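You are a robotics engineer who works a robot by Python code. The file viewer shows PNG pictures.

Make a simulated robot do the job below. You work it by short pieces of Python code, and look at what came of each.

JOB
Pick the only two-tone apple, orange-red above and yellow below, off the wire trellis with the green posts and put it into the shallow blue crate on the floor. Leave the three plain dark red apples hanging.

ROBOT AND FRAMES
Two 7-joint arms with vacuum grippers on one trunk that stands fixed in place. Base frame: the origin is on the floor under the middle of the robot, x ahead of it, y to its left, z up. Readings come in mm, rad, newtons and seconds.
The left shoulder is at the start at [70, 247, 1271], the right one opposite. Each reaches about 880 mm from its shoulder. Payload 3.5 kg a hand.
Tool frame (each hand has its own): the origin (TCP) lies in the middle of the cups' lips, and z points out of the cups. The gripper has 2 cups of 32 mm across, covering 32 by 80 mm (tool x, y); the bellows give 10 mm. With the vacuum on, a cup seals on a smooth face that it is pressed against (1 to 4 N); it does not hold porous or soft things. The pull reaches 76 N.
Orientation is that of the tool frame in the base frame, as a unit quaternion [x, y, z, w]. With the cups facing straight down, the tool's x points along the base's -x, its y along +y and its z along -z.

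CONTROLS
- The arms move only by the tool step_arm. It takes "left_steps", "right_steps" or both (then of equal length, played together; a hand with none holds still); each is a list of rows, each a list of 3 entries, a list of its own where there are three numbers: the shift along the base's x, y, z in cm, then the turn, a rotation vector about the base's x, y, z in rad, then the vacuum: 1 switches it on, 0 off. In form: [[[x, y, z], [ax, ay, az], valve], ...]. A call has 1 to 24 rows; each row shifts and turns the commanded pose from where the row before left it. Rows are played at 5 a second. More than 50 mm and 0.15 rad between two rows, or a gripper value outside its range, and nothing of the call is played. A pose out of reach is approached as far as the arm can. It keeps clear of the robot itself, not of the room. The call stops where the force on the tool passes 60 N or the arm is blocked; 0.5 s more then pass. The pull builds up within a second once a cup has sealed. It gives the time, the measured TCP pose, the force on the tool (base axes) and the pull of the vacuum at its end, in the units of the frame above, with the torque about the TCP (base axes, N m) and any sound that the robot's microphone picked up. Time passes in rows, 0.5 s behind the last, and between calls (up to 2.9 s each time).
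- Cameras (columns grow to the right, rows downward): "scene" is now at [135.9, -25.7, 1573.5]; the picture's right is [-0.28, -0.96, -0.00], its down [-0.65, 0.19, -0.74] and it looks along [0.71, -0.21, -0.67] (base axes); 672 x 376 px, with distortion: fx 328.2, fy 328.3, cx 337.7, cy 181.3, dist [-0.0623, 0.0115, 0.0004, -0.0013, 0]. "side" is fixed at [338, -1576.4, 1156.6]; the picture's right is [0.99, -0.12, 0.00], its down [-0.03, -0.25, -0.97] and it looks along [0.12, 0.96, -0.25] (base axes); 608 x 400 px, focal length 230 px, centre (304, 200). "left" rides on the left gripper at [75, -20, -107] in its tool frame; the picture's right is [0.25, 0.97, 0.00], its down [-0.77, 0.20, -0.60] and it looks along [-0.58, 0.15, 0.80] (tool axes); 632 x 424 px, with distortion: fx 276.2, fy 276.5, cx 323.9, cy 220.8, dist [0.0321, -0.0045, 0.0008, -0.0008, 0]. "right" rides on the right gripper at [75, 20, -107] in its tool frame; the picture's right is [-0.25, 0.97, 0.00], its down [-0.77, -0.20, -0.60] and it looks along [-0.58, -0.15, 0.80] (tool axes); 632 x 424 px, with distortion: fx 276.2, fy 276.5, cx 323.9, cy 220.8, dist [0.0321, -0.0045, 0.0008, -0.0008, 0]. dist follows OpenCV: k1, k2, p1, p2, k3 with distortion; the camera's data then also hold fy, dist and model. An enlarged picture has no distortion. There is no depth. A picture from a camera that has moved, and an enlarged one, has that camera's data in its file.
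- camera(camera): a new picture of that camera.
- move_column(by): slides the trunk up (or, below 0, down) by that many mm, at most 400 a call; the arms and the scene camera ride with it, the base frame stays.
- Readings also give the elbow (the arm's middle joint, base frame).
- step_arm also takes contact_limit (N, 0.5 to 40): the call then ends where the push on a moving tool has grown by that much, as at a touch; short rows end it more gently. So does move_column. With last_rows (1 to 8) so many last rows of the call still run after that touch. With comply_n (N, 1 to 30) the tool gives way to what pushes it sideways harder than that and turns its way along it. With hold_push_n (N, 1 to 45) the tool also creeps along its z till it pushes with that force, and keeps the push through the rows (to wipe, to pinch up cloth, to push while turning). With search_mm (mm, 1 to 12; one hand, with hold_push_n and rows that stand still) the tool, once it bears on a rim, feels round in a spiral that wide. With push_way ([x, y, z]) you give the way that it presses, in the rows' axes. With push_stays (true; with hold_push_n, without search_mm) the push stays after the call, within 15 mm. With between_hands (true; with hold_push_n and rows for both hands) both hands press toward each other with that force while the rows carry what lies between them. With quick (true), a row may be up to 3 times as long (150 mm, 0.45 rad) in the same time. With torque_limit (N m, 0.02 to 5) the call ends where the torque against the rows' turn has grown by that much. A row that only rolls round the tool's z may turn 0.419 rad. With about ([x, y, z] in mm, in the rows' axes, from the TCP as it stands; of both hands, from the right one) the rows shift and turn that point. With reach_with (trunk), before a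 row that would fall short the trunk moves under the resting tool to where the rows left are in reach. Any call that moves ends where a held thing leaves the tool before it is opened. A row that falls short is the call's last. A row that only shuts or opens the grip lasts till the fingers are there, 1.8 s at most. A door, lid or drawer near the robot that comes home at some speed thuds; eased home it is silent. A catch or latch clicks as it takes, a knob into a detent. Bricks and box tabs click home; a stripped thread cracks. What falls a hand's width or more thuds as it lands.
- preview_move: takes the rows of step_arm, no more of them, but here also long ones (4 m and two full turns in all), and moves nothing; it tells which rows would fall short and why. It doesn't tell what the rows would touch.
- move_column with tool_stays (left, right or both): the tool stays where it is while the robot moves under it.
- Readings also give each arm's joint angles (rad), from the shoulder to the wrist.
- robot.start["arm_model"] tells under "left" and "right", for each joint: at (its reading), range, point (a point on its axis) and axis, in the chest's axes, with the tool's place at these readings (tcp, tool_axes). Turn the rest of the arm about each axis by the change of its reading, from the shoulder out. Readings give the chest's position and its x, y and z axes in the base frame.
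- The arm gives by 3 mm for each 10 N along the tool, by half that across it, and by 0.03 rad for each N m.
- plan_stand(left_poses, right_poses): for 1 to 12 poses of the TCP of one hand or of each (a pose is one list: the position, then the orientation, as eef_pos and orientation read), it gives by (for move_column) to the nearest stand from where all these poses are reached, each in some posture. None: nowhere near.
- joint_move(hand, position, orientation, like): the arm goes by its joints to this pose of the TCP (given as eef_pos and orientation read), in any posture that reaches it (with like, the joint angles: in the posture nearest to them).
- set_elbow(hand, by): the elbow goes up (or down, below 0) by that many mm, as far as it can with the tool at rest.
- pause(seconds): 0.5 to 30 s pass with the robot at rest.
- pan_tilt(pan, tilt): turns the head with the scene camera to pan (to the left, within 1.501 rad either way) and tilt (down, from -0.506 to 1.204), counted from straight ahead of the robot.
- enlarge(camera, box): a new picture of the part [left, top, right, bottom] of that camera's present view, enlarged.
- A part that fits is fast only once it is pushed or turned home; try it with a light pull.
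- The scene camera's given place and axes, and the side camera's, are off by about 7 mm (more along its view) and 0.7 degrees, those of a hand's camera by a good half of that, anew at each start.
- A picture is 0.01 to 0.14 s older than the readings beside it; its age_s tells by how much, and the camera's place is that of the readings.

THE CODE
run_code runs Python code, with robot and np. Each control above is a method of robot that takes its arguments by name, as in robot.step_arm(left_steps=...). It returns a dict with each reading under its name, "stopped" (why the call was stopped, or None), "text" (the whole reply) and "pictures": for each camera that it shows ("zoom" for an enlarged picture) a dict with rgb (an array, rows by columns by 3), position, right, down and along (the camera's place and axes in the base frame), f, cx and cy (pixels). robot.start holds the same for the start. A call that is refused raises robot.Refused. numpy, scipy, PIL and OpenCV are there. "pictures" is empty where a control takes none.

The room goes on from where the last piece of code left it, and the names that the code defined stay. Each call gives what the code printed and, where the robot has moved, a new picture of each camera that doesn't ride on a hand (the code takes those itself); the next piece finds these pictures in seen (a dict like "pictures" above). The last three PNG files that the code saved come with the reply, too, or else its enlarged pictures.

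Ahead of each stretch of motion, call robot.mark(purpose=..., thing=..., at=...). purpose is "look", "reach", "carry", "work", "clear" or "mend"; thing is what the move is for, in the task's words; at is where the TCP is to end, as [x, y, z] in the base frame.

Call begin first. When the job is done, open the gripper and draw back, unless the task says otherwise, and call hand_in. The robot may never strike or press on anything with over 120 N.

Request:
begin()

```text
The code runs in /workdir/runs/start0.
time_s: 0.0
left_eef_pos: [383.6, -60.3, 1533.3]
left_orientation: [0.0, 1.0, 0.0, 0.001]
left_force: [0.8, 0.2, 1.2]
left_wrist_torque: [0.0, -0.01, 0.01]
left_pull: 0.1
left_joint angles: [2.906, -0.152, 0.787, 1.033, -0.229, -1.843, 1.018]
left_elbow: [173.8, 171.5, 1606.7]
right_eef_pos: [430.6, -486.0, 1557.5]
right_orientation: [0.0, 1.0, -0.001, 0.0]
right_force: [-0.4, -0.1, 0.2]
right_wrist_torque: [0.0, -0.01, 0.03]
right_pull: 0.0
right_joint angles: [2.861, 0.11, -0.628, 0.927, 0.222, -1.932, -0.84]
right_elbow: [193.2, -304.6, 1604.0]
trunk travel left (down, up): [-766.0, 74.0]
chest position: [-0.4, -0.9, 1270.3]
chest axes: [[1.0, 0.0002, -0.0001], [-0.0002, 1.0, 0.0002], [0.0001, -0.0002, 1.0]]
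head pan, tilt: [-0.288, 0.738]
at 0 s; pictures: scene, side
```

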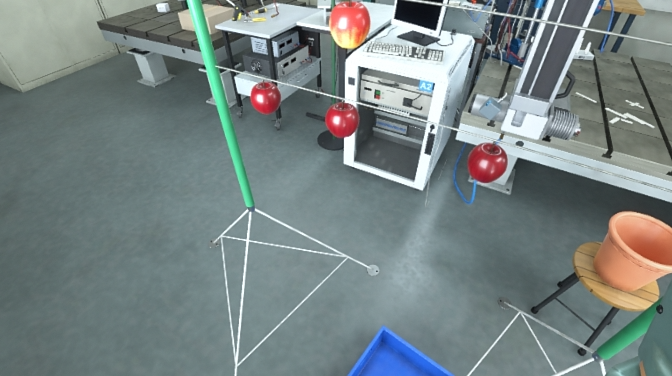

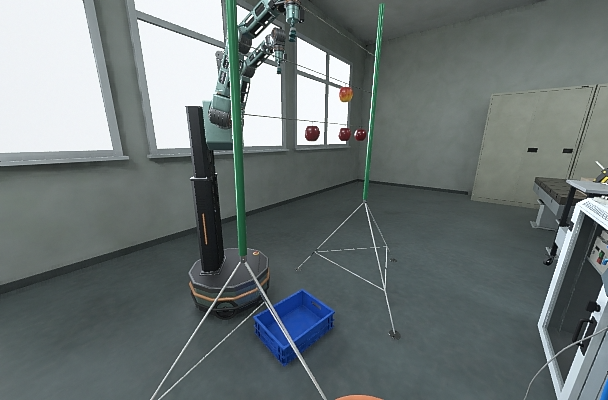

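```python
from PIL import Image
import json
print(robot.start.keys())
print(robot.start['arm_model'])
for k,v in robot.start['pictures'].items():
    print(k,{a:b for a,b in v.items() if a!='rgb'})
z1=robot.enlarge(camera='scene',box=[290,0,410,70])
z2=robot.enlarge(camera='side',box=[290,65,390,150])
z3=robot.enlarge(camera='side',box=[160,0,420,200])
for z in (z1,z2,z3):
    print({a:b for a,b in z['pictures']['zoom'].items() if a!='rgb'}, z['pictures']['zoom']['rgb'].shape)
```

```text
dict_keys(['stopped', 'text', 'time_s', 'left_eef_pos', 'left_orientation', 'left_force', 'left_wrist_torque', 'left_pull', 'left_joint angles', 'left_elbow', 'right_eef_pos', 'right_orientation', 'right_force', 'right_wrist_torque', 'right_pull', 'right_joint angles', 'right_elbow', 'trunk travel left (down, up)', 'chest position', 'chest axes', 'head pan, tilt', 'pictures', 'arm_model'])
{'left': {'at': [2.90667, -0.15219, 0.78679, 1.03236, -0.22864, -1.84307, 1.01718], 'range': [[-1.15192, 2.96706], [-0.40143, 2.56563], [-2.56563, 2.56563], [0.03491, 2.51327], [-1.46608, 1.46608], [-2.00713, 2.00713], [-3.00197, 3.00197]], 'point': [[69.8, 174.4, 0.0], [69.8, 247.0, 0.0], [94.5, 230.7, 103.1], [172.5, 171.1, 335.1], [343.8, 4.5, 432.2], [383.1, -59.2, 453.2], [383.2, -59.2, 398.2]], 'axis': [[0.0, -1.0, 0.0002], [-0.9726, 0.0, 0.2326], [-0.2299, 0.1514, -0.9614], [0.7136, 0.6979, -0.0607], [-0.1419, 0.2289, 0.963], [-0.8505, -0.5259, -0.0003], [-0.0005, 0.0002, 1.0]], 'slides': [False, False, False, False, False, False, False], 'tcp': [383.2, -59.2, 263.2], 'tool_axes': [[-1.0, -0.0002, -0.0005], [-0.0002, 1.0, -0.0002], [0.0005, -0.0002, -1.0]]}, 'right': {'at': [2.86112, 0.10943, -0.62762, 0.92625, 0.22113, -1.9326, -0.83898], 'range': [[-1.15192, 2.96706], [-0.40143, 2.56563], [-2.56563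, 2.56563], [0.03491, 2.51327], [-1.46608, 1.46608], [-2.00713, 2.00713], [-3.00197, 3.00197]], 'point': [[69.8, -174.0, 0.1], [69.8, -246.5, 0.1], [99.3, -258.1, 102.5], [191.7, -303.5, 332.5], [382.3, -431.6, 450.1], [430.8, -485.7, 477.6], [430.8, -485.7, 422.6]], 'axis': [[0.0, -1.0, 0.0002], [0.961, -0.0001, -0.2767], [0.2751, -0.109, 0.9552], [0.5888, 0.8046, -0.0777], [0.2368, -0.2636, -0.9351], [-0.7439, -0.6683, 0.0], [0.0002, -0.0003, -1.0]], 'slides': [False, False, False, False, False, False, False], 'tcp': [430.9, -485.7, 287.6], 'tool_axes': [[-1.0, -0.0002, -0.0002], [-0.0002, 1.0, -0.0003], [0.0002, -0.0003, -1.0]]}}
scene {'position': array([ 135.9,  -25.7, 1573.5]), 'right': array([-2.845e-01, -9.587e-01, -2.000e-04]), 'down': array([-0.6458,  0.1918, -0.739 ]), 'along': array([ 0.7085, -0.2101, -0.6737]), 'f': 328.2, 'cx': 337.7, 'cy': 181.3, 'fy': 328.3, 'dist': array([-0.0623,  0.0115,  0.0004, -0.0013,  0.    ]), 'model': 'radial', 'age_s': 0.042}
right {'position': array([ 358.1, -466.5, 1666.9]), 'right': array([ 0.2518,  0.9678, -0.001 ]), 'down': array([ 0.7708, -0.2   ,  0.6049]), 'along': array([ 0.5853, -0.1531, -0.7963]), 'f': 276.2, 'cx': 323.9, 'cy': 220.8, 'fy': 276.5, 'dist': array([ 0.0321, -0.0045,  0.0008, -0.0008,  0.    ]), 'model': 'radial', 'age_s': 0.04}
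left {'position': array([ 308.9,  -80.8, 1641.6]), 'right': array([-0.2537,  0.9673,  0.0014]), 'down': array([0.771 , 0.2014, 0.6042]), 'along': array([ 0.5842,  0.1544, -0.7969]), 'f': 276.2, 'cx': 323.9, 'cy': 220.8, 'fy': 276.5, 'dist': array([ 0.0321, -0.0045,  0.0008, -0.0008,  0.    ]), 'model': 'radial', 'age_s': 0.028}
side {'position': array([  338. , -1576.4,  1156.6]), 'right': array([ 0.9922, -0.1243,  0.    ]), 'down': array([-0.0312, -0.2488, -0.9681]), 'along': array([ 0.1203,  0.9605, -0.2507]), 'f': 229.9, 'cx': 304.0, 'cy': 200.0, 'age_s': 0.015}
{'position': array([ 135.9,  -25.7, 1573.5]), 'right': array([-2.845e-01, -9.587e-01, -2.000e-04]), 'down': array([-0.6458,  0.1918, -0.739 ]), 'along': array([ 0.7085, -0.2101, -0.6737]), 'f': 1688.2, 'cx': 270.1, 'cy': 954.2, 'age_s': 0.042} (378, 672, 3)
{'position': array([  338. , -1576.4,  1156.6]), 'right': array([ 0.9922, -0.1243,  0.    ]), 'down': array([-0.0312, -0.2488, -0.9681]), 'along': array([ 0.1203,  0.9605, -0.2507]), 'f': 1082.0, 'cx': 134.6, 'cy': 635.3, 'age_s': 0.015} (400, 608, 3)
{'position': array([  338. , -1576.4,  1156.6]), 'right': array([ 0.9922, -0.1243,  0.    ]), 'down': array([-0.0312, -0.2488, -0.9681]), 'along': array([ 0.1203,  0.9605, -0.2507]), 'f': 459.8, 'cx': 332.0, 'cy': 400.0, 'age_s': 0.015} (400, 608, 3)
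at 0 s; pictures: 002_zoom.png, 003_zoom.png, 004_zoom.png
```

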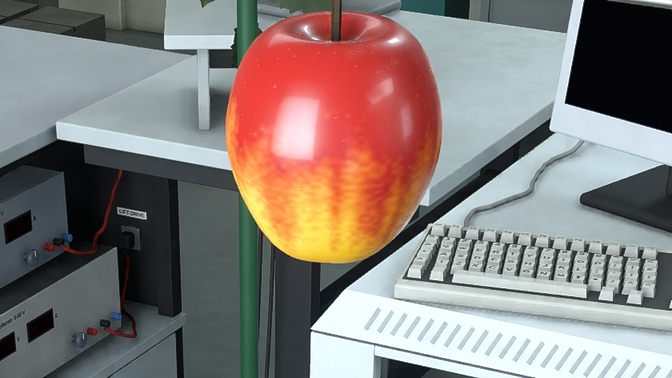

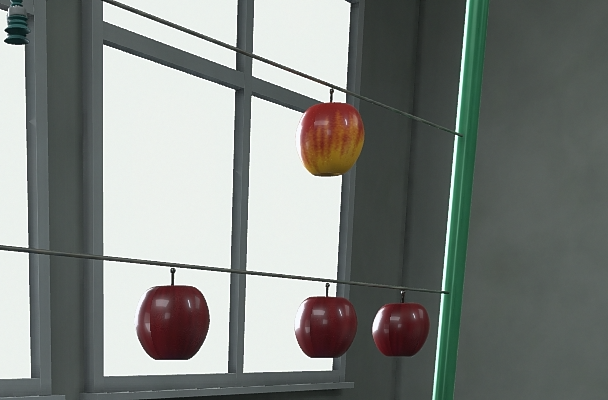

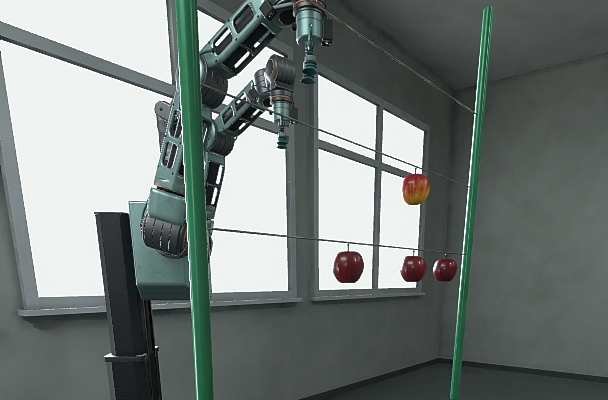

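```python
import cv2
P0=robot.start['pictures']
Image.fromarray(P0['left']['rgb']).save('l0.png'); Image.fromarray(P0['right']['rgb']).save('r0.png')
def ray(p,u,v):
    if 'dist' in p and p['dist'] is not None:
        K=np.array([[p['f'],0,p['cx']],[0,p.get('fy',p['f']),p['cy']],[0,0,1]])
        x,y=cv2.undistortPoints(np.array([[[u,v]]],float),K,np.array(p['dist'],float))[0,0]
    else:
        x=(u-p['cx'])/p['f'];y=(v-p['cy'])/p['f']
    d=np.array(p['along'])+x*np.array(p['right'])+y*np.array(p['down'])
    return np.array(p['position'],float),d/np.linalg.norm(d)
def tri(*rs):
    A=np.zeros((3,3));b=np.zeros(3)
    for o,d in rs:
        M=np.eye(3)-np.outer(d,d);A+=M;b+=M@o
    X=np.linalg.solve(A,b)
    return X,[round(float(np.linalg.norm(np.cross(X-o,d))),1) for o,d in rs]
def proj(p,X):
    q=np.array(X,float)-p['position'];c=np.array([q@p['right'],q@p['down'],q@p['along']])
    if 'dist' in p and p['dist'] is not None:
        K=np.array([[p['f'],0,p['cx']],[0,p.get('fy',p['f']),p['cy']],[0,0,1]])
        return cv2.projectPoints(c[None],np.zeros(3),np.zeros(3),K,np.array(p['dist'],float))[0][0,0]
    return np.array([p['cx']+p['f']*c[0]/c[2],p['cy']+p['f']*c[1]/c[2]])
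def onz(p,u,v,z):
    o,d=ray(p,u,v);return o+d*(z-o[2])/d[2]
Z1,Z2,Z3=[z['pictures']['zoom'] for z in (z1,z2,z3)]
S=P0['scene'];D=P0['side']
print('target',tri(ray(Z1,335,137),ray(Z2,331,139)))
print('a1',tri(ray(S,487,163),ray(Z2,173,323)))
print('a2',tri(ray(S,342,120),ray(Z2,326,327)))
print('a3',tri(ray(S,265.5,98),ray(Z2,401,329)))
print('postL bottom',tri(ray(S,250,208),ray(D,365,202)))
print('postR bottom',tri(ray(S,598,357),ray(D,243,259)))
z4=robot.enlarge(camera='side',box=[230,275,360,375]);Z4=z4['pictures']['zoom']
Image.fromarray(Z4['rgb']).save('z4.png')
```

```text
target (array([ 738.09432843, -229.83328344, 1394.71959821]), [9.5, 9.5])
a1 (array([ 517.89947668, -436.59322348, 1185.55855755]), [3.8, 3.8])
a2 (array([ 745.19014531, -216.65726604, 1185.38705244]), [6.0, 6.0])
a3 (array([ 898.73285705,  -65.04043185, 1185.96336179]), [6.7, 6.7])
postL bottom (array([1009.71460345,   48.80708828,  700.19161353]), [2.0, 2.0])
postR bottom (array([ 210.94831777, -744.07972534,  710.11920557]), [8.0, 8.0])
at 0 s; pictures: l0.png, r0.png, z4.png
```

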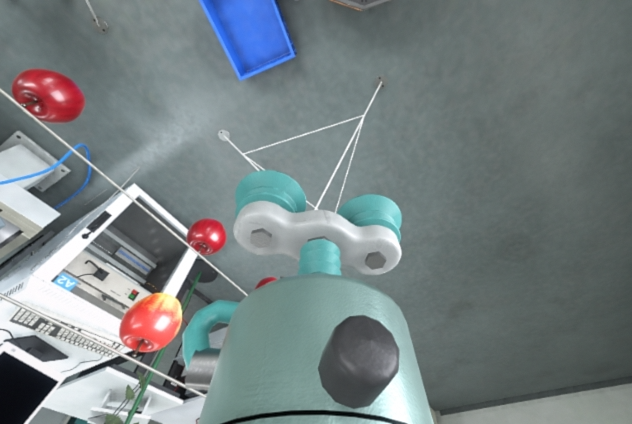

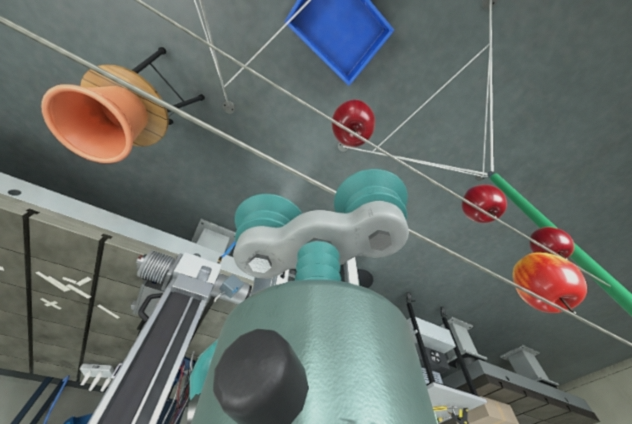

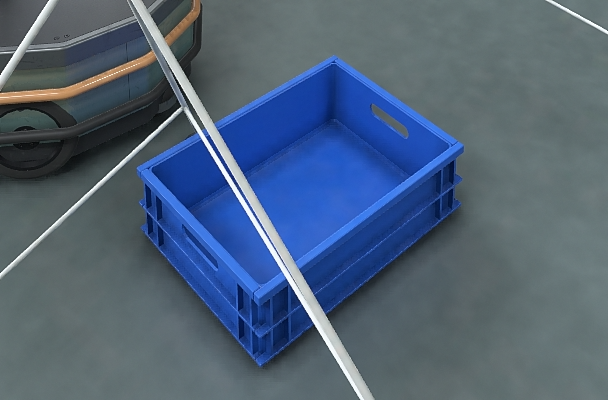

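```python
ZL=robot.enlarge(camera='left',box=[90,280,210,370])['pictures']['zoom']
ZR=robot.enlarge(camera='right',box=[490,240,610,330])['pictures']['zoom']
Image.fromarray(ZL['rgb']).save('zl.png');Image.fromarray(ZR['rgb']).save('zr.png')
L0=P0['left'];R0=P0['right']
print(tri(ray(L0,151,322),ray(R0,550,282),ray(Z1,335,137),ray(Z2,331,139)))
print(tri(ray(L0,151,322),ray(R0,550,282)))
print('a1',tri(ray(L0,48,96),ray(R0,353,123),ray(S,487,163),ray(Z2,173,323)))
print('a2',tri(ray(L0,206,236),ray(R0,484,203),ray(S,342,120),ray(Z2,326,327)))
print('crate')
for uv in [(334,56),(464,146),(258,296),(137,168)]:
    print([onz(Z4,*uv,z).round() for z in (100,120,140)])
print(onz(Z4,262,367,0),onz(Z4,461,209,0),onz(Z4,141,230,0))
print(tri(ray(Z4,464,146),ray(S,384,326),ray(L0,240,80),ray(R0,349,85)))
print(tri(ray(Z4,334,56),ray(L0,297,55),ray(R0,394,29)))
```

```text
(array([ 739.13679683, -232.8819916 , 1396.18249265]), [3.5, 4.0, 12.0, 7.2])
(array([ 737.14930402, -235.1766174 , 1399.79413709]), [2.2, 2.2])
a1 (array([ 520.2187057 , -451.49217128, 1183.1390626 ]), [3.4, 5.9, 11.1, 5.4])
a2 (array([ 746.94953366, -223.41746582, 1185.07623536]), [3.4, 4.8, 9.7, 5.3])
crate
[array([ 510., -115.,  100.]), array([ 507., -143.,  120.]), array([ 503., -170.,  140.])]
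[array([ 689., -369.,  100.]), array([ 682., -392.,  120.]), array([ 675., -415.,  140.])]
[array([ 352., -601.,  100.]), array([ 352., -620.,  120.]), array([ 351., -638.,  140.])]
[array([ 175., -352.,  100.]), array([ 178., -375.,  120.]), array([ 181., -398.,  140.])]
[ 354.41655416 -616.69163402    0.        ] [ 681.48749126 -390.44149179    0.        ] [ 177.2716356  -369.12634146    0.        ]
(array([ 681.17989267, -409.27124504,  131.19597674]), [4.8, 7.2, 2.5, 12.5])
(array([ 507.07650093, -166.96639614,  133.33476871]), [4.6, 10.3, 13.3])
at 0 s; pictures: zl.png, zr.png
```

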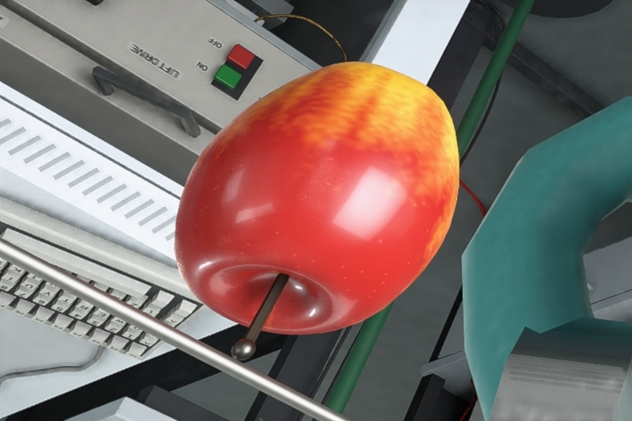

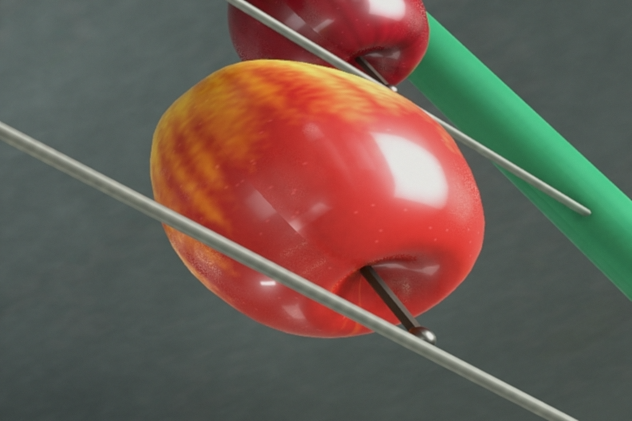

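```python
print('knob',tri(ray(ZL,243,350),ray(ZR,425,338)),tri(ray(ZL,243,350),ray(ZR,425,338),ray(Z2,332,91)))
print('stem base',tri(ray(ZL,283,277),ray(ZR,366,269)))
def plane(p,a,b):
    o,d1=ray(p,*a);_,d2=ray(p,*b);n=np.cross(d1,d2);n/=np.linalg.norm(n);return n,n@o
def hit(pl,r):
    n,c=pl;o,d=r;return o+d*(c-n@o)/(n@d)
pm=plane(Z2,(103,0),(462,136)); 
print('mid wire',[hit(pm,ray(R0,*uv)).round() for uv in [(0,20),(335,191),(632,345)]])
pl=plane(Z2,(0,248),(447,293))
print('low wire',[hit(pl,ray(R0,*uv)).round() for uv in [(138,0),(397,158),(610,286)]])
Z5=robot.enlarge(camera='side',box=[255,0,335,60])['pictures']['zoom']
Z6=robot.enlarge(camera='side',box=[240,15,320,85])['pictures']['zoom']
Image.fromarray(Z5['rgb']).save('z5.png');Image.fromarray(Z6['rgb']).save('z6.png')
print({a:b for a,b in Z5.items() if a!='rgb'})
```

```text
knob (array([ 742.06174143, -234.75308493, 1446.96419175]), [1.9, 1.9]) (array([ 737.71556478, -235.62913865, 1450.93345072]), [4.4, 1.8, 3.6])
stem base (array([ 742.82925649, -234.9736889 , 1423.34422397]), [1.6, 1.6])
mid wire [array([ 317., -660., 1453.]), array([ 483., -489., 1456.]), array([ 818., -155., 1460.])]
low wire [array([ 298., -678., 1241.]), array([ 575., -399., 1243.]), array([1008.,   31., 1245.])]
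{'position': array([  338. , -1576.4,  1156.6]), 'right': array([ 0.9922, -0.1243,  0.    ]), 'down': array([-0.0312, -0.2488, -0.9681]), 'along': array([ 0.1203,  0.9605, -0.2507]), 'f': 1532.8, 'cx': 364.0, 'cy': 1333.3, 'age_s': 0.015}
at 0 s; pictures: z5.png, z6.png
```

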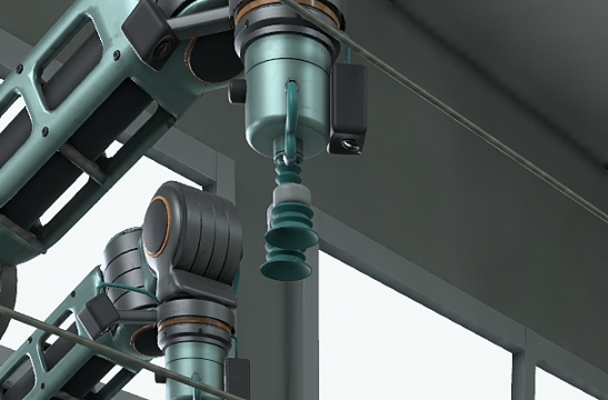

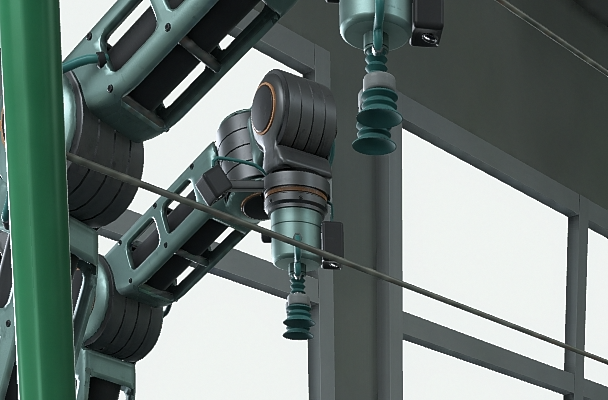

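```python
from scipy.spatial.transform import Rotation as Rot, Slerp
def bez(P,t):
    P=[np.array(p,float) for p in P]
    while len(P)>1: P=[(1-t)*a+t*b for a,b in zip(P[:-1],P[1:])]
    return P[0]
def rows_from(ps,Rs,valve):
    out=[]
    for i in range(1,len(ps)):
        v=valve[i-1] if hasattr(valve,'__len__') else valve
        out.append([((ps[i]-ps[i-1])/10).tolist(),(Rs[i]*Rs[i-1].inv()).as_rotvec().tolist(),v])
    return out
def pdist(X): return (972-(X[0]-X[1]))/2**.5
def show(r):
    for k in ['stopped','time_s','right_eef_pos','right_orientation','right_force','right_wrist_torque','right_pull','right_joint angles','right_elbow','chest position']:
        print(k,r.get(k))
yaw=np.radians(-8)
d=np.array([np.cos(yaw),np.sin(yaw),0]);yt=np.array([-np.sin(yaw),np.cos(yaw),0]);xt=np.cross(yt,d)
Rg=Rot.from_matrix(np.c_[xt,yt,d])
C=np.array([740,-235,1399.])
pre=C-(38+55)*d+24*yt
p0=np.array(robot.start['right_eef_pos']);Rs0=Rot.from_quat(robot.start['right_orientation'])
N=18
ts=np.linspace(0,1,N+1);ss=0.35*ts+0.65*(3*ts**2-2*ts**3)
ps=[bez([p0,p0+[-45,85,-5],pre-120*d+[0,-40,0],pre],s) for s in ss]
sl=Slerp([0,1],Rot.concatenate([Rs0,Rg]));Rs=[sl(s) for s in ss]
rows=rows_from(ps,Rs,0)
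pts=np.array([[0,-40,0],[-16,-24,0],[-50,-15,-65],[-50,-15,-115],[0,-50,-80],[-30,-30,-135],[-35,-35,-190]])
for p,R,r in zip(ps[1:],Rs[1:],rows):
    print(p.round(),(p+R.apply([0,0,-190])).round(),round(min(pdist(p+R.apply(q)) for q in pts)),round(np.linalg.norm(r[0]),2),round(np.linalg.norm(r[1]),3))
pv=robot.preview_move(right_steps=rows);print(pv['text'])
```

```text
[ 428. -479. 1557.] [ 420. -478. 1747.] 2 0.73 0.04
[ 424. -469. 1555.] [ 406. -468. 1744.] 14 1.06 0.057
[ 422. -456. 1551.] [ 391. -453. 1739.] 29 1.41 0.071
[ 423. -439. 1545.] [ 376. -435. 1729.] 45 1.8 0.084
[ 426. -419. 1536.] [ 362. -413. 1715.] 62 2.24 0.095
[ 434. -396. 1524.] [ 352. -389. 1695.] 73 2.68 0.103
[ 445. -371. 1510.] [ 345. -362. 1671.] 83 3.1 0.109
[ 461. -345. 1493.] [ 343. -334. 1642.] 91 3.43 0.114
[ 479. -319. 1476.] [ 346. -306. 1611.] 96 3.64 0.116
[ 501. -294. 1459.] [ 353. -278. 1577.] 99 3.72 0.116
[ 524. -271. 1443.] [ 364. -253. 1544.] 100 3.64 0.114
[ 548. -251. 1429.] [ 378. -231. 1512.] 98 3.42 0.109
[ 571. -234. 1418.] [ 394. -212. 1482.] 93 3.1 0.103
[ 593. -220. 1410.] [ 410. -198. 1457.] 87 2.69 0.095
[ 613. -211. 1404.] [ 427. -187. 1435.] 81 2.25 0.084
[ 629. -204. 1401.] [ 442. -179. 1419.] 74 1.81 0.071
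[ 642. -200. 1399.] [ 454. -174. 1407.] 67 1.37 0.057
[ 651. -198. 1399.] [ 463. -172. 1399.] 63 0.93 0.04
right hand would fall short: row 5, 6, 7, 8, 9, 10, 11, 12, 13, 14, 15, 16, 17, 18 (row 5: joint 1, 5 at its end (1 is at the shoulder); short by 12.0 mm and 0.052 rad; another posture of the arm reaches the last pose; with reach_with the robot looks for a place from which the rows are in reach)
at 0 s; pictures: scene, side
```

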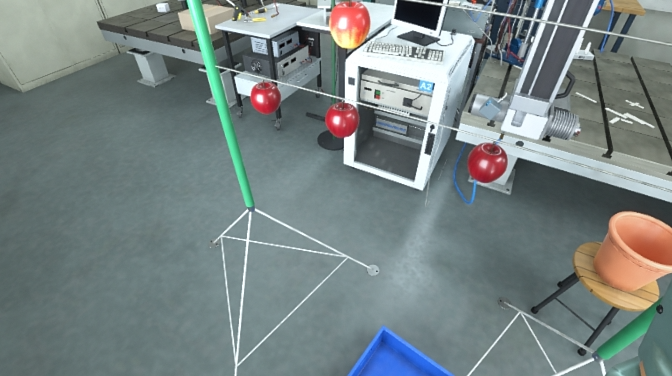

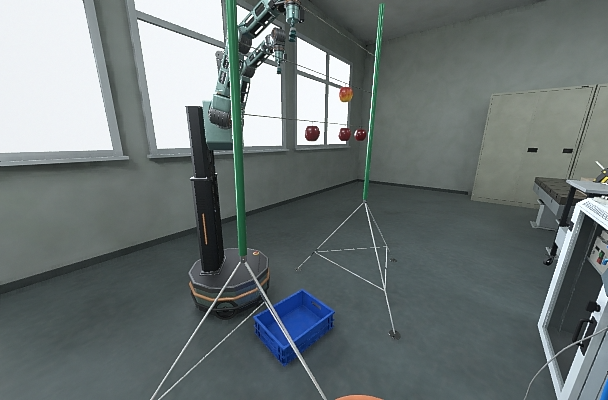

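```python
AM=robot.start['arm_model']
def fk(q,chest,hand='right'):
    m=AM[hand];R=np.eye(3);t=np.zeros(3);P=[];A=[]
    for i in range(7):
        p=np.array(m['point'][i]);a=np.array(m['axis'][i]);a=a/np.linalg.norm(a)
        P.append(R@p+t+chest);A.append(R@a)
        Ri=Rot.from_rotvec(a*(q[i]-m['at'][i])).as_matrix()
        t=R@(p-Ri@p)+t;R=R@Ri
    return R@np.array(m['tcp'])+t+chest,Rot.from_matrix(R@np.array(m['tool_axes']).T),np.array(P),np.array(A)
def ik(q,p,R,chest,hand='right',it=40):
    q=np.array(q,float);rg=np.array(AM[hand]['range'])
    for _ in range(it):
        x,Rq,P,A=fk(q,chest,hand)
        e=np.r_[(p-x)/300,(R*Rq.inv()).as_rotvec()]
        if np.linalg.norm(e)<1e-4:break
        J=np.r_[np.cross(A,x-P).T/300,A.T]
        dq=J.T@np.linalg.solve(J@J.T+1e-3*np.eye(6),e)
        q=np.clip(q+dq,rg[:,0],rg[:,1])
    return q,np.linalg.norm(e),P
ch0=np.array(robot.start['chest position']);q0=np.array(robot.start['right_joint angles'])
def sim(ps,Rs,q,chest,hand='right'):
    for p,R in zip(ps,Rs):
        q,e,P=ik(q,p,R,chest,hand)
        print(p.round(),q.round(2),round(e,3),'elb',P[3].round(),'wr',P[5].round(),'clr',round(min(pdist(p+R.apply(k)) for k in pts)))
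    return q
sim(ps,Rs,q0,ch0)
print(pv.keys())
```

```text
[ 431. -486. 1558.] [ 2.86  0.11 -0.63  0.93  0.22 -1.93 -0.84] 0.0 elb [ 191. -304. 1603.] wr [ 431. -486. 1748.] clr -10
[ 428. -479. 1557.] [ 2.91  0.09 -0.6   1.    0.25 -1.87 -0.84] 0.0 elb [ 176. -297. 1609.] wr [ 420. -479. 1747.] clr 2
[ 424. -469. 1555.] [ 2.97  0.07 -0.55  1.08  0.31 -1.8  -0.84] 0.004 elb [ 157. -290. 1615.] wr [ 407. -468. 1743.] clr 14
[ 422. -456. 1551.] [ 2.97  0.05 -0.48  1.16  0.59 -1.72 -1.04] 0.081 elb [ 158. -279. 1616.] wr [ 411. -453. 1723.] clr 29
[ 423. -439. 1545.] [ 2.97  0.05 -0.35  1.16  1.09 -1.64 -1.41] 0.093 elb [ 160. -277. 1616.] wr [ 399. -435. 1712.] clr 45
[ 426. -419. 1536.] [ 2.97  0.22  0.06  1.2   1.47 -1.31 -1.5 ] 0.227 elb [ 161. -325. 1609.] wr [ 415. -414. 1673.] clr 62
[ 434. -396. 1524.] [ 2.97  0.47  0.48  1.4   1.47 -0.95 -1.18] 0.35 elb [ 153. -397. 1585.] wr [ 426. -388. 1628.] clr 73
[ 445. -371. 1510.] [ 2.97  0.63  0.76  1.55  1.47 -0.71 -0.95] 0.262 elb [ 144. -439. 1564.] wr [ 402. -359. 1624.] clr 83
[ 461. -345. 1493.] [ 2.97  0.71  0.95  1.69  1.47 -0.53 -0.75] 0.127 elb [ 137. -462. 1550.] wr [ 370. -331. 1623.] clr 91
[ 479. -319. 1476.] [ 2.97  0.75  1.05  1.83  1.45 -0.36 -0.57] 0.0 elb [ 133. -472. 1543.] wr [ 346. -306. 1611.] clr 96
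[ 501. -294. 1459.] [ 2.92  0.75  1.07  1.95  1.36 -0.2  -0.41] 0.0 elb [ 146. -471. 1540.] wr [ 353. -278. 1577.] clr 99
[ 524. -271. 1443.] [ 2.86  0.72  1.07  2.03  1.29 -0.02 -0.28] 0.0 elb [ 164. -462. 1542.] wr [ 364. -253. 1544.] clr 100
[ 548. -251. 1429.] [ 2.79  0.67  1.06  2.07  1.24  0.16 -0.18] 0.0 elb [ 185. -449. 1544.] wr [ 378. -231. 1512.] clr 98
[ 571. -234. 1418.] [ 2.73  0.62  1.03  2.09  1.2   0.33 -0.11] 0.0 elb [ 207. -432. 1546.] wr [ 394. -212. 1482.] clr 93
[ 593. -220. 1410.] [ 2.67  0.56  1.01  2.08  1.17  0.49 -0.05] 0.0 elb [ 228. -415. 1545.] wr [ 410. -198. 1457.] clr 87
[ 613. -211. 1404.] [ 2.61  0.51  0.98  2.05  1.15  0.63 -0.02] 0.0 elb [ 248. -400. 1542.] wr [ 427. -187. 1435.] clr 81
[ 629. -204. 1401.] [ 2.57  0.47  0.96  2.02  1.13  0.73 -0.  ] 0.0 elb [ 263. -388. 1538.] wr [ 442. -179. 1419.] clr 74
[ 642. -200. 1399.] [2.53 0.45 0.94 1.99 1.1  0.82 0.  ] 0.0 elb [ 274. -380. 1533.] wr [ 454. -174. 1407.] clr 67
[ 651. -198. 1399.] [ 2.51  0.43  0.93  1.97  1.08  0.87 -0.  ] 0.0 elb [ 282. -375. 1530.] wr [ 463. -172. 1399.] clr 63
dict_keys(['stopped', 'text', 'right hand would fall short', 'pictures'])
at 0 s; pictures: none, as the robot has not moved
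```

```python
yaw=np.radians(-3)
d=np.array([np.cos(yaw),np.sin(yaw),0]);yt=np.array([-np.sin(yaw),np.cos(yaw),0]);xt=np.cross(yt,d)
Rg=Rot.from_matrix(np.c_[xt,yt,d])
pre=C-(38+55)*d+24*yt
qf,e,P=ik([2.7,0.0,0.1,1.95,0.2,0.7,0],pre,Rg,ch0);print(qf.round(2),e,P[3],pre)
N=20
ts=np.linspace(0,1,N+1);ss=0.35*ts+0.65*(3*ts**2-2*ts**3)
def qpath(s):
    w=np.full(7,s);w[[1,2]]=1-(1-s)**1.8;w[6]=1-(1-s)**1.4;w[5]=s**1.15
    return q0+(qf-q0)*w
F=[fk(qpath(s),ch0) for s in ss]
ps=[f[0] for f in F];Rs=[f[1] for f in F];ps[0]=p0;Rs[0]=Rs0
rows=rows_from(ps,Rs,0)
sim(ps,Rs,q0,ch0)
print([(round(np.linalg.norm(r[0]),2),round(np.linalg.norm(r[1]),3)) for r in rows])
pv=robot.preview_move(right_steps=rows);print(pv['text'])
```

```text
[ 2.85 -0.03  0.21  2.04  0.35  0.74  0.22] 3.988852841868801e-06 [ 200.03651864 -228.69624172 1603.84695734] [ 648.38351622 -206.16564724 1399.        ]
[ 431. -486. 1558.] [ 2.86  0.11 -0.63  0.93  0.22 -1.93 -0.84] 0.0 elb [ 191. -304. 1603.] wr [ 431. -486. 1748.] clr -10
[ 440. -480. 1550.] [ 2.86  0.1  -0.6   0.95  0.25 -1.9  -0.83] 0.0 elb [ 193. -301. 1603.] wr [ 439. -479. 1740.] clr -12
[ 455. -472. 1540.] [ 2.85  0.09 -0.56  0.98  0.28 -1.85 -0.82] 0.0 elb [ 196. -295. 1602.] wr [ 450. -468. 1730.] clr -12
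[ 474. -462. 1528.] [ 2.85  0.08 -0.5   1.02  0.32 -1.77 -0.8 ] 0.0 elb [ 199. -289. 1602.] wr [ 464. -453. 1717.] clr -16
[ 496. -449. 1513.] [ 2.84  0.07 -0.43  1.06  0.37 -1.67 -0.77] 0.0 elb [ 201. -283. 1602.] wr [ 478. -434. 1702.] clr -19
[ 520. -433. 1497.] [ 2.84  0.06 -0.34  1.12  0.43 -1.55 -0.73] 0.0 elb [ 202. -279. 1602.] wr [ 492. -413. 1684.] clr -21
[ 546. -416. 1480.] [ 2.85  0.06 -0.24  1.17  0.48 -1.4  -0.67] 0.0 elb [ 202. -277. 1602.] wr [ 505. -388. 1664.] clr -22
[ 571. -396. 1463.] [ 2.85  0.07 -0.13  1.24  0.52 -1.24 -0.6 ] 0.0 elb [ 202. -277. 1602.] wr [ 516. -362. 1642.] clr -22
[ 595. -374. 1447.] [ 2.85  0.09 -0.03  1.31  0.54 -1.06 -0.52] 0.0 elb [ 202. -278. 1602.] wr [ 523. -336. 1619.] clr -23
[ 617. -351. 1432.] [ 2.85  0.1   0.06  1.38  0.55 -0.88 -0.42] 0.0 elb [ 203. -280. 1602.] wr [ 528. -309. 1595.] clr -22
[ 636. -328. 1419.] [ 2.84  0.1   0.14  1.46  0.54 -0.7  -0.33] 0.0 elb [ 204. -281. 1601.] wr [ 529. -284. 1570.] clr -18
[ 651. -306. 1409.] [ 2.84  0.11  0.19  1.54  0.53 -0.51 -0.24] 0.0 elb [ 205. -280. 1601.] wr [ 527. -262. 1545.] clr -12
[ 662. -285. 1401.] [ 2.83  0.11  0.23  1.62  0.51 -0.33 -0.16] 0.0 elb [ 206. -278. 1601.] wr [ 522. -242. 1522.] clr -4
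[ 669. -266. 1395.] [ 2.83  0.1   0.26  1.69  0.5  -0.15 -0.08] 0.0 elb [ 207. -276. 1600.] wr [ 515. -226. 1499.] clr 4
[ 672. -250. 1392.] [ 2.83  0.1   0.28  1.76  0.49  0.03 -0.02] 0.0 elb [ 207. -273. 1600.] wr [ 506. -214. 1478.] clr 13
[ 672. -236. 1391.] [2.83 0.09 0.3  1.82 0.47 0.19 0.03] 0.0 elb [ 208. -271. 1600.] wr [ 497. -205. 1458.] clr 22
[ 669. -225. 1392.] [2.83 0.09 0.31 1.88 0.47 0.34 0.07] 0.0 elb [ 208. -269. 1600.] wr [ 487. -200. 1441.] clr 31
[ 664. -217. 1393.] [2.83 0.08 0.31 1.93 0.46 0.48 0.1 ] 0.0 elb [ 208. -267. 1601.] wr [ 478. -196. 1427.] clr 39
[ 659. -211. 1395.] [2.83 0.08 0.31 1.98 0.45 0.59 0.13] 0.0 elb [ 208. -266. 1601.] wr [ 470. -195. 1415.] clr 46
[ 653. -208. 1397.] [2.83 0.08 0.31 2.01 0.45 0.68 0.14] 0.0 elb [ 208. -266. 1601.] wr [ 464. -196. 1405.] clr 52
[ 648. -206. 1399.] [2.83 0.08 0.31 2.04 0.44 0.75 0.14] 0.0 elb [ 208. -266. 1601.] wr [ 459. -196. 1399.] clr 56
[(np.float64(1.33), np.float64(0.009)), (np.float64(1.97), np.float64(0.024)), (np.float64(2.49), np.float64(0.038)), (np.float64(2.94), np.float64(0.052)), (np.float64(3.29), np.float64(0.065)), (np.float64(3.53), np.float64(0.078)), (np.float64(3.64), np.float64(0.089)), (np.float64(3.63), np.float64(0.099)), (np.float64(3.49), np.float64(0.108)), (np.float64(3.24), np.float64(0.115)), (np.float64(2.9), np.float64(0.119)), (np.float64(2.51), np.float64(0.121)), (np.float64(2.1), np.float64(0.121)), (np.float64(1.71), np.float64(0.118)), (np.float64(1.37), np.float64(0.112)), (np.float64(1.12), np.float64(0.103)), (np.float64(0.95), np.float64(0.092)), (np.float64(0.82), np.float64(0.078)), (np.float64(0.69), np.float64(0.063)), (np.float64(0.52), np.float64(0.045))]
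every row is in reach
at 0 s; pictures: scene, side
```

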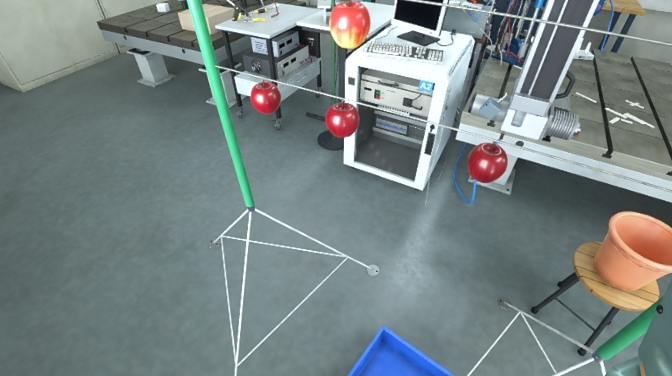

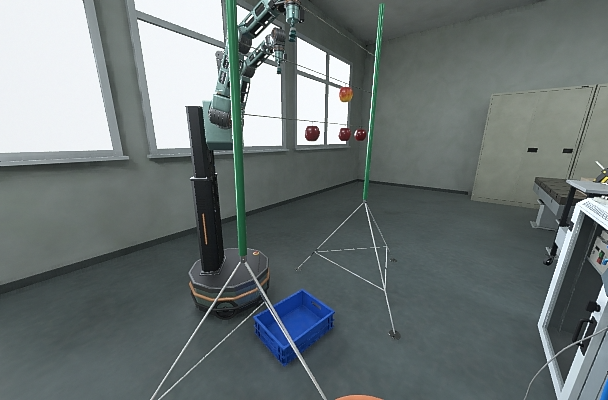

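```python
ptop=plane(Z5,(282,0),(552,222))
print('top wire',[hit((np.array([1,-1,0.]),972),ray(Z5,*uv)).round() for uv in [(282,0),(552,222)]])
print('box',[hit((np.array([0,1,0.]),-497),ray(Z5,*uv)).round() for uv in [(367,65),(367,130),(333,65)]])
print('body',[hit((np.array([0,1,0.]),-486),ray(Z5,*uv)).round() for uv in [(246,120),(330,120),(235,30),(343,30),(290,255)]])
w0=p0+Rs0.apply([0,0,-190]);wf=pre-190*d
sl=Slerp([0,1],Rot.concatenate([Rs0,Rg]))
N=22
ts=np.linspace(0,1,N+1);ss=0.35*ts+0.65*(3*ts**2-2*ts**3)
Rs=[sl(np.clip(s**1.6,0,1)) for s in ss]
ws=[bez([w0,w0+[-12,130,-15],wf+[-70,-45,110],wf],s) for s in ss]
ps=[w+R.apply([0,0,190]) for w,R in zip(ws,Rs)]
rows=rows_from(ps,Rs,0)
sim(ps,Rs,q0,ch0)
print([(round(float(np.linalg.norm(r[0])),2),round(float(np.linalg.norm(r[1])),3)) for r in rows])
pv=robot.preview_move(right_steps=rows);print(pv['text'])
```

```text
top wire [array([ 420., -552., 1668.]), array([ 628., -344., 1650.])]
box [array([ 475., -497., 1666.]), array([ 475., -497., 1632.]), array([ 454., -497., 1665.])]
body [array([ 402., -486., 1638.]), array([ 454., -486., 1641.]), array([ 396., -486., 1684.]), array([ 462., -486., 1688.]), array([ 428., -486., 1568.])]
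[ 431. -486. 1558.] [ 2.86  0.11 -0.63  0.93  0.22 -1.93 -0.84] 0.0 elb [ 191. -304. 1603.] wr [ 431. -486. 1748.] clr -10
[ 430. -478. 1556.] [ 2.88  0.09 -0.61  0.96  0.24 -1.92 -0.84] 0.0 elb [ 187. -298. 1605.] wr [ 430. -478. 1746.] clr -4
[ 431. -468. 1554.] [ 2.9   0.07 -0.59  1.    0.26 -1.89 -0.83] 0.0 elb [ 181. -291. 1608.] wr [ 429. -467. 1744.] clr 4
[ 433. -455. 1550.] [ 2.92  0.05 -0.55  1.06  0.29 -1.85 -0.82] 0.0 elb [ 172. -283. 1612.] wr [ 427. -455. 1740.] clr 14
[ 436. -440. 1544.] [ 2.96  0.04 -0.49  1.12  0.33 -1.8  -0.81] 0.0 elb [ 162. -276. 1616.] wr [ 426. -440. 1734.] clr 25
[ 440. -424. 1535.] [ 2.97  0.02 -0.42  1.19  0.46 -1.74 -0.87] 0.033 elb [ 159. -269. 1617.] wr [ 432. -423. 1718.] clr 35
[ 447. -406. 1524.] [ 2.97  0.02 -0.31  1.24  0.7  -1.66 -1.01] 0.069 elb [ 160. -265. 1617.] wr [ 438. -405. 1698.] clr 45
[ 455. -387. 1510.] [ 2.97  0.07 -0.13  1.26  1.05 -1.54 -1.19] 0.082 elb [ 162. -276. 1616.] wr [ 438. -386. 1681.] clr 55
[ 466. -368. 1495.] [ 2.97  0.22  0.22  1.26  1.42 -1.27 -1.29] 0.063 elb [ 160. -320. 1610.] wr [ 431. -367. 1666.] clr 65
[ 478. -349. 1478.] [ 2.97  0.41  0.54  1.37  1.47 -0.99 -1.08] 0.037 elb [ 154. -373. 1595.] wr [ 424. -347. 1650.] clr 74
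[ 492. -330. 1461.] [ 2.97  0.51  0.7   1.51  1.4  -0.81 -0.87] 0.001 elb [ 149. -405. 1583.] wr [ 414. -328. 1634.] clr 78
[ 508. -312. 1444.] [ 2.94  0.58  0.79  1.64  1.31 -0.66 -0.69] 0.0 elb [ 152. -423. 1572.] wr [ 414. -309. 1609.] clr 79
[ 525. -295. 1428.] [ 2.91  0.62  0.84  1.75  1.22 -0.5  -0.56] 0.0 elb [ 159. -435. 1563.] wr [ 414. -291. 1583.] clr 80
[ 542. -280. 1415.] [ 2.88  0.63  0.86  1.84  1.15 -0.34 -0.45] 0.0 elb [ 168. -440. 1556.] wr [ 416. -275. 1556.] clr 79
[ 560. -265. 1404.] [ 2.84  0.64  0.88  1.91  1.09 -0.17 -0.37] 0.0 elb [ 178. -441. 1552.] wr [ 418. -260. 1530.] clr 76
[ 577. -252. 1396.] [ 2.8   0.63  0.88  1.96  1.03 -0.   -0.3 ] 0.0 elb [ 189. -438. 1549.] wr [ 422. -246. 1505.] clr 74
[ 593. -241. 1391.] [ 2.76  0.61  0.87  2.    0.99  0.16 -0.25] 0.0 elb [ 201. -433. 1547.] wr [ 426. -234. 1482.] clr 70
[ 607. -232. 1388.] [ 2.72  0.59  0.86  2.02  0.95  0.32 -0.22] 0.0 elb [ 214. -427. 1545.] wr [ 432. -224. 1461.] clr 67
[ 619. -224. 1389.] [ 2.69  0.57  0.85  2.03  0.92  0.47 -0.2 ] 0.0 elb [ 225. -420. 1543.] wr [ 437. -215. 1443.] clr 64
[ 630. -217. 1390.] [ 2.65  0.55  0.84  2.04  0.89  0.6  -0.18] 0.0 elb [ 236. -413. 1541.] wr [ 444. -208. 1428.] clr 61
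[ 638. -212. 1393.] [ 2.63  0.53  0.83  2.03  0.86  0.71 -0.18] 0.0 elb [ 246. -407. 1539.] wr [ 449. -203. 1415.] clr 59
[ 644. -209. 1396.] [ 2.6   0.51  0.82  2.03  0.83  0.79 -0.18] 0.0 elb [ 253. -403. 1536.] wr [ 455. -199. 1406.] clr 57
[ 648. -206. 1399.] [ 2.59  0.5   0.81  2.02  0.81  0.86 -0.18] 0.0 elb [ 258. -400. 1535.] wr [ 459. -196. 1399.] clr 56
[(0.78, 0.003), (1.07, 0.009), (1.36, 0.016), (1.64, 0.025), (1.92, 0.035), (2.2, 0.046), (2.45, 0.056), (2.67, 0.067), (2.83, 0.078), (2.92, 0.087), (2.93, 0.096), (2.86, 0.103), (2.72, 0.109), (2.52, 0.112), (2.27, 0.114), (2.0, 0.113), (1.73, 0.109), (1.47, 0.103), (1.23, 0.093), (1.0, 0.082), (0.79, 0.067), (0.57, 0.05)]
right hand would fall short: row 8, 9, 10, 11, 12, 13, 14 (row 8: joint 1, 5 at its end (1 is at the shoulder); short by 9.0 mm and 0.035 rad; another posture of the arm reaches the last pose; with reach_with the robot looks for a place from which the rows are in reach)
at 0 s; pictures: scene, side
```

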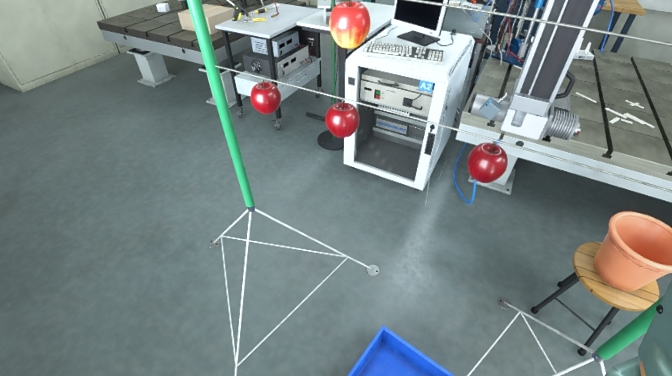

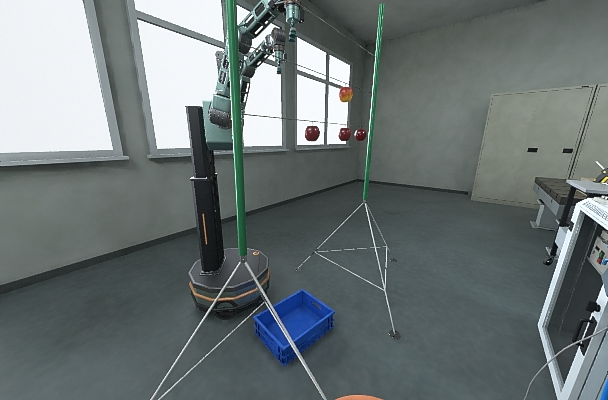

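```python
ws=[bez([w0,w0+[5,110,-10],np.array([525,-300,1650.]),wf+[-10,-15,110],wf],s) for s in ss]
Rs=[sl(np.clip(s**1.9,0,1)) for s in ss]
ps=[w+R.apply([0,0,190]) for w,R in zip(ws,Rs)]
rows=rows_from(ps,Rs,0)
sim(ps,Rs,q0,ch0)
print([(round(float(np.linalg.norm(r[0])),2),round(float(np.linalg.norm(r[1])),3)) for r in rows])
pv=robot.preview_move(right_steps=rows);print(pv['text'])
```

```text
[ 431. -486. 1558.] [ 2.86  0.11 -0.63  0.93  0.22 -1.93 -0.84] 0.0 elb [ 191. -304. 1603.] wr [ 431. -486. 1748.] clr -10
[ 431. -477. 1557.] [ 2.87  0.09 -0.61  0.96  0.24 -1.92 -0.84] 0.0 elb [ 188. -298. 1605.] wr [ 431. -477. 1747.] clr -4
[ 433. -466. 1555.] [ 2.89  0.07 -0.59  0.99  0.26 -1.9  -0.83] 0.0 elb [ 184. -290. 1607.] wr [ 432. -465. 1745.] clr 3
[ 438. -452. 1551.] [ 2.9   0.05 -0.55  1.03  0.28 -1.88 -0.82] 0.0 elb [ 180. -283. 1610.] wr [ 435. -451. 1741.] clr 11
[ 444. -436. 1546.] [ 2.92  0.04 -0.5   1.07  0.32 -1.84 -0.8 ] 0.0 elb [ 175. -276. 1612.] wr [ 439. -435. 1736.] clr 20
[ 453. -419. 1539.] [ 2.93  0.03 -0.43  1.11  0.37 -1.79 -0.79] 0.0 elb [ 170. -270. 1614.] wr [ 444. -418. 1729.] clr 27
[ 465. -400. 1529.] [ 2.95  0.03 -0.35  1.16  0.43 -1.73 -0.76] 0.0 elb [ 165. -267. 1615.] wr [ 449. -399. 1719.] clr 34
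[ 480. -381. 1517.] [ 2.97  0.04 -0.24  1.21  0.5  -1.63 -0.73] 0.004 elb [ 161. -268. 1616.] wr [ 457. -380. 1705.] clr 39
[ 496. -362. 1503.] [ 2.97  0.07 -0.12  1.26  0.6  -1.52 -0.72] 0.027 elb [ 162. -274. 1616.] wr [ 467. -360. 1685.] clr 44
[ 514. -342. 1487.] [ 2.97  0.12  0.03  1.32  0.71 -1.37 -0.7 ] 0.036 elb [ 162. -288. 1615.] wr [ 474. -340. 1664.] clr 49
[ 533. -323. 1471.] [ 2.97  0.19  0.19  1.38  0.79 -1.19 -0.66] 0.026 elb [ 161. -308. 1612.] wr [ 476. -321. 1645.] clr 54
[ 551. -305. 1454.] [ 2.97  0.25  0.32  1.47  0.8  -1.   -0.57] 0.005 elb [ 159. -327. 1608.] wr [ 474. -302. 1626.] clr 54
[ 569. -287. 1437.] [ 2.96  0.3   0.4   1.55  0.77 -0.82 -0.47] 0.0 elb [ 161. -341. 1604.] wr [ 474. -284. 1602.] clr 54
[ 586. -271. 1423.] [ 2.94  0.33  0.46  1.64  0.73 -0.63 -0.38] 0.0 elb [ 166. -351. 1600.] wr [ 473. -267. 1576.] clr 54
[ 601. -256. 1411.] [ 2.92  0.35  0.49  1.72  0.69 -0.43 -0.31] 0.0 elb [ 171. -356. 1597.] wr [ 471. -251. 1550.] clr 54
[ 613. -244. 1401.] [ 2.9   0.35  0.51  1.8   0.66 -0.24 -0.24] 0.0 elb [ 177. -357. 1594.] wr [ 468. -238. 1524.] clr 54
[ 624. -233. 1395.] [ 2.88  0.35  0.51  1.86  0.63 -0.05 -0.19] 0.0 elb [ 184. -355. 1593.] wr [ 465. -226. 1499.] clr 54
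[ 632. -224. 1392.] [ 2.86  0.34  0.52  1.92  0.61  0.13 -0.14] 0.0 elb [ 191. -351. 1591.] wr [ 462. -217. 1475.] clr 54
[ 639. -217. 1391.] [ 2.84  0.32  0.51  1.96  0.6   0.31 -0.1 ] 0.0 elb [ 198. -346. 1590.] wr [ 460. -209. 1454.] clr 55
[ 643. -212. 1392.] [ 2.81  0.31  0.51  1.99  0.59  0.46 -0.07] 0.0 elb [ 206. -341. 1589.] wr [ 458. -204. 1435.] clr 55
[ 646. -209. 1394.] [ 2.79  0.29  0.5   2.01  0.59  0.6  -0.04] 0.0 elb [ 214. -335. 1587.] wr [ 458. -200. 1420.] clr 56
[ 647. -207. 1397.] [ 2.77  0.27  0.5   2.03  0.59  0.71 -0.01] 0.0 elb [ 220. -330. 1585.] wr [ 458. -198. 1408.] clr 56
[ 648. -206. 1399.] [2.76 0.26 0.49 2.03 0.6  0.79 0.01] 0.0 elb [ 225. -326. 1584.] wr [ 459. -196. 1399.] clr 56
[(0.87, 0.001), (1.19, 0.004), (1.49, 0.008), (1.79, 0.015), (2.1, 0.023), (2.4, 0.033), (2.68, 0.044), (2.91, 0.055), (3.08, 0.067), (3.15, 0.079), (3.12, 0.091), (2.98, 0.101), (2.74, 0.11), (2.42, 0.117), (2.04, 0.121), (1.64, 0.123), (1.25, 0.121), (0.92, 0.116), (0.66, 0.107), (0.48, 0.095), (0.37, 0.079), (0.27, 0.059)]
every row is in reach
at 0 s; pictures: scene, side
```

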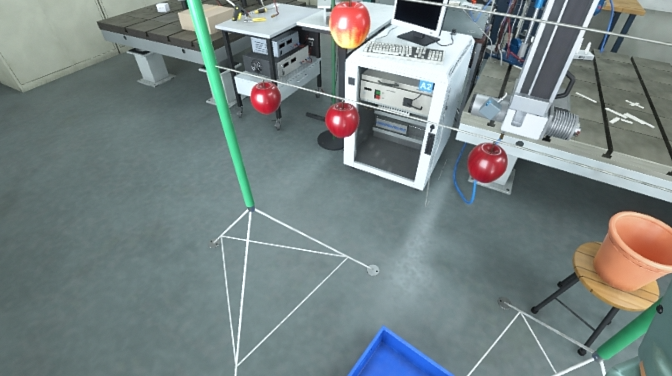

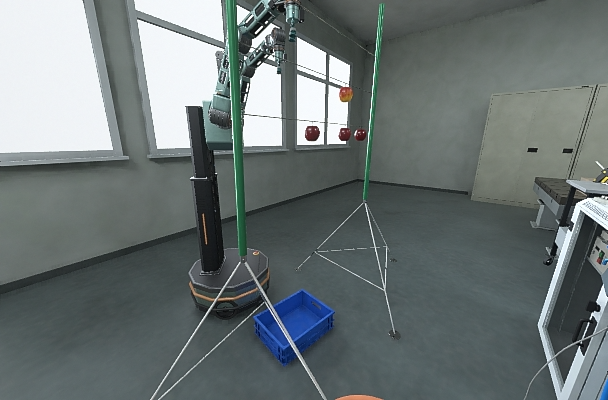

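```python
robot.mark(purpose='reach',thing='two-tone apple',at=pre.round().tolist())
r=robot.step_arm(right_steps=rows);show(r);print(r['text'])
cmd_p=ps[-1].copy();cmd_R=Rs[-1]
R1=robot.camera(camera='right')['pictures']['right'];L1=robot.camera(camera='left')['pictures']['left']
Image.fromarray(R1['rgb']).save('r1.png');Image.fromarray(L1['rgb']).save('l1.png')
ZS=robot.enlarge(camera='side',box=[290,65,370,125])['pictures']['zoom'];Image.fromarray(ZS['rgb']).save('zs.png')
```

```text
stopped None
time_s 4.8
right_eef_pos [649.7, -206.0, 1400.4]
right_orientation [0.015, 0.708, -0.018, 0.706]
right_force [-0.8, 0.0, 0.3]
right_wrist_torque [0.01, 0.0, 0.01]
right_pull 0.1
right_joint angles [2.737, 0.314, 0.541, 2.03, 0.62, 0.792, -0.044]
right_elbow [229.1, -343.4, 1578.8]
chest position [-0.2, -0.8, 1270.5]
time_s: 4.8
left_eef_pos: [383.7, -59.9, 1533.7]
left_orientation: [0.0, 1.0, 0.0, 0.001]
left_force: [-0.8, 0.3, 1.7]
left_wrist_torque: [-0.01, 0.01, 0.0]
left_pull: 0.0
left_joint angles: [2.906, -0.154, 0.787, 1.031, -0.229, -1.843, 1.018]
left_elbow: [173.8, 171.5, 1606.7]
right_eef_pos: [649.7, -206.0, 1400.4]
right_orientation: [0.015, 0.708, -0.018, 0.706]
right_force: [-0.8, 0.0, 0.3]
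right_wrist_torque: [0.01, 0.0, 0.01]
right_pull: 0.1
right_joint angles: [2.737, 0.314, 0.541, 2.03, 0.62, 0.792, -0.044]
right_elbow: [229.1, -343.4, 1578.8]
right joints allow a turn about the tool's z of: [3.491, -2.793]
trunk travel left (down, up): [-766.0, 74.0]
chest position: [-0.2, -0.8, 1270.5]
chest axes: [[1.0, 0.0, -0.0004], [0.0, 1.0, 0.0001], [0.0004, -0.0001, 1.0]]
head pan, tilt: [-0.288, 0.738]
at 5 s; pictures: scene, side, r1.png, l1.png, zs.png
```

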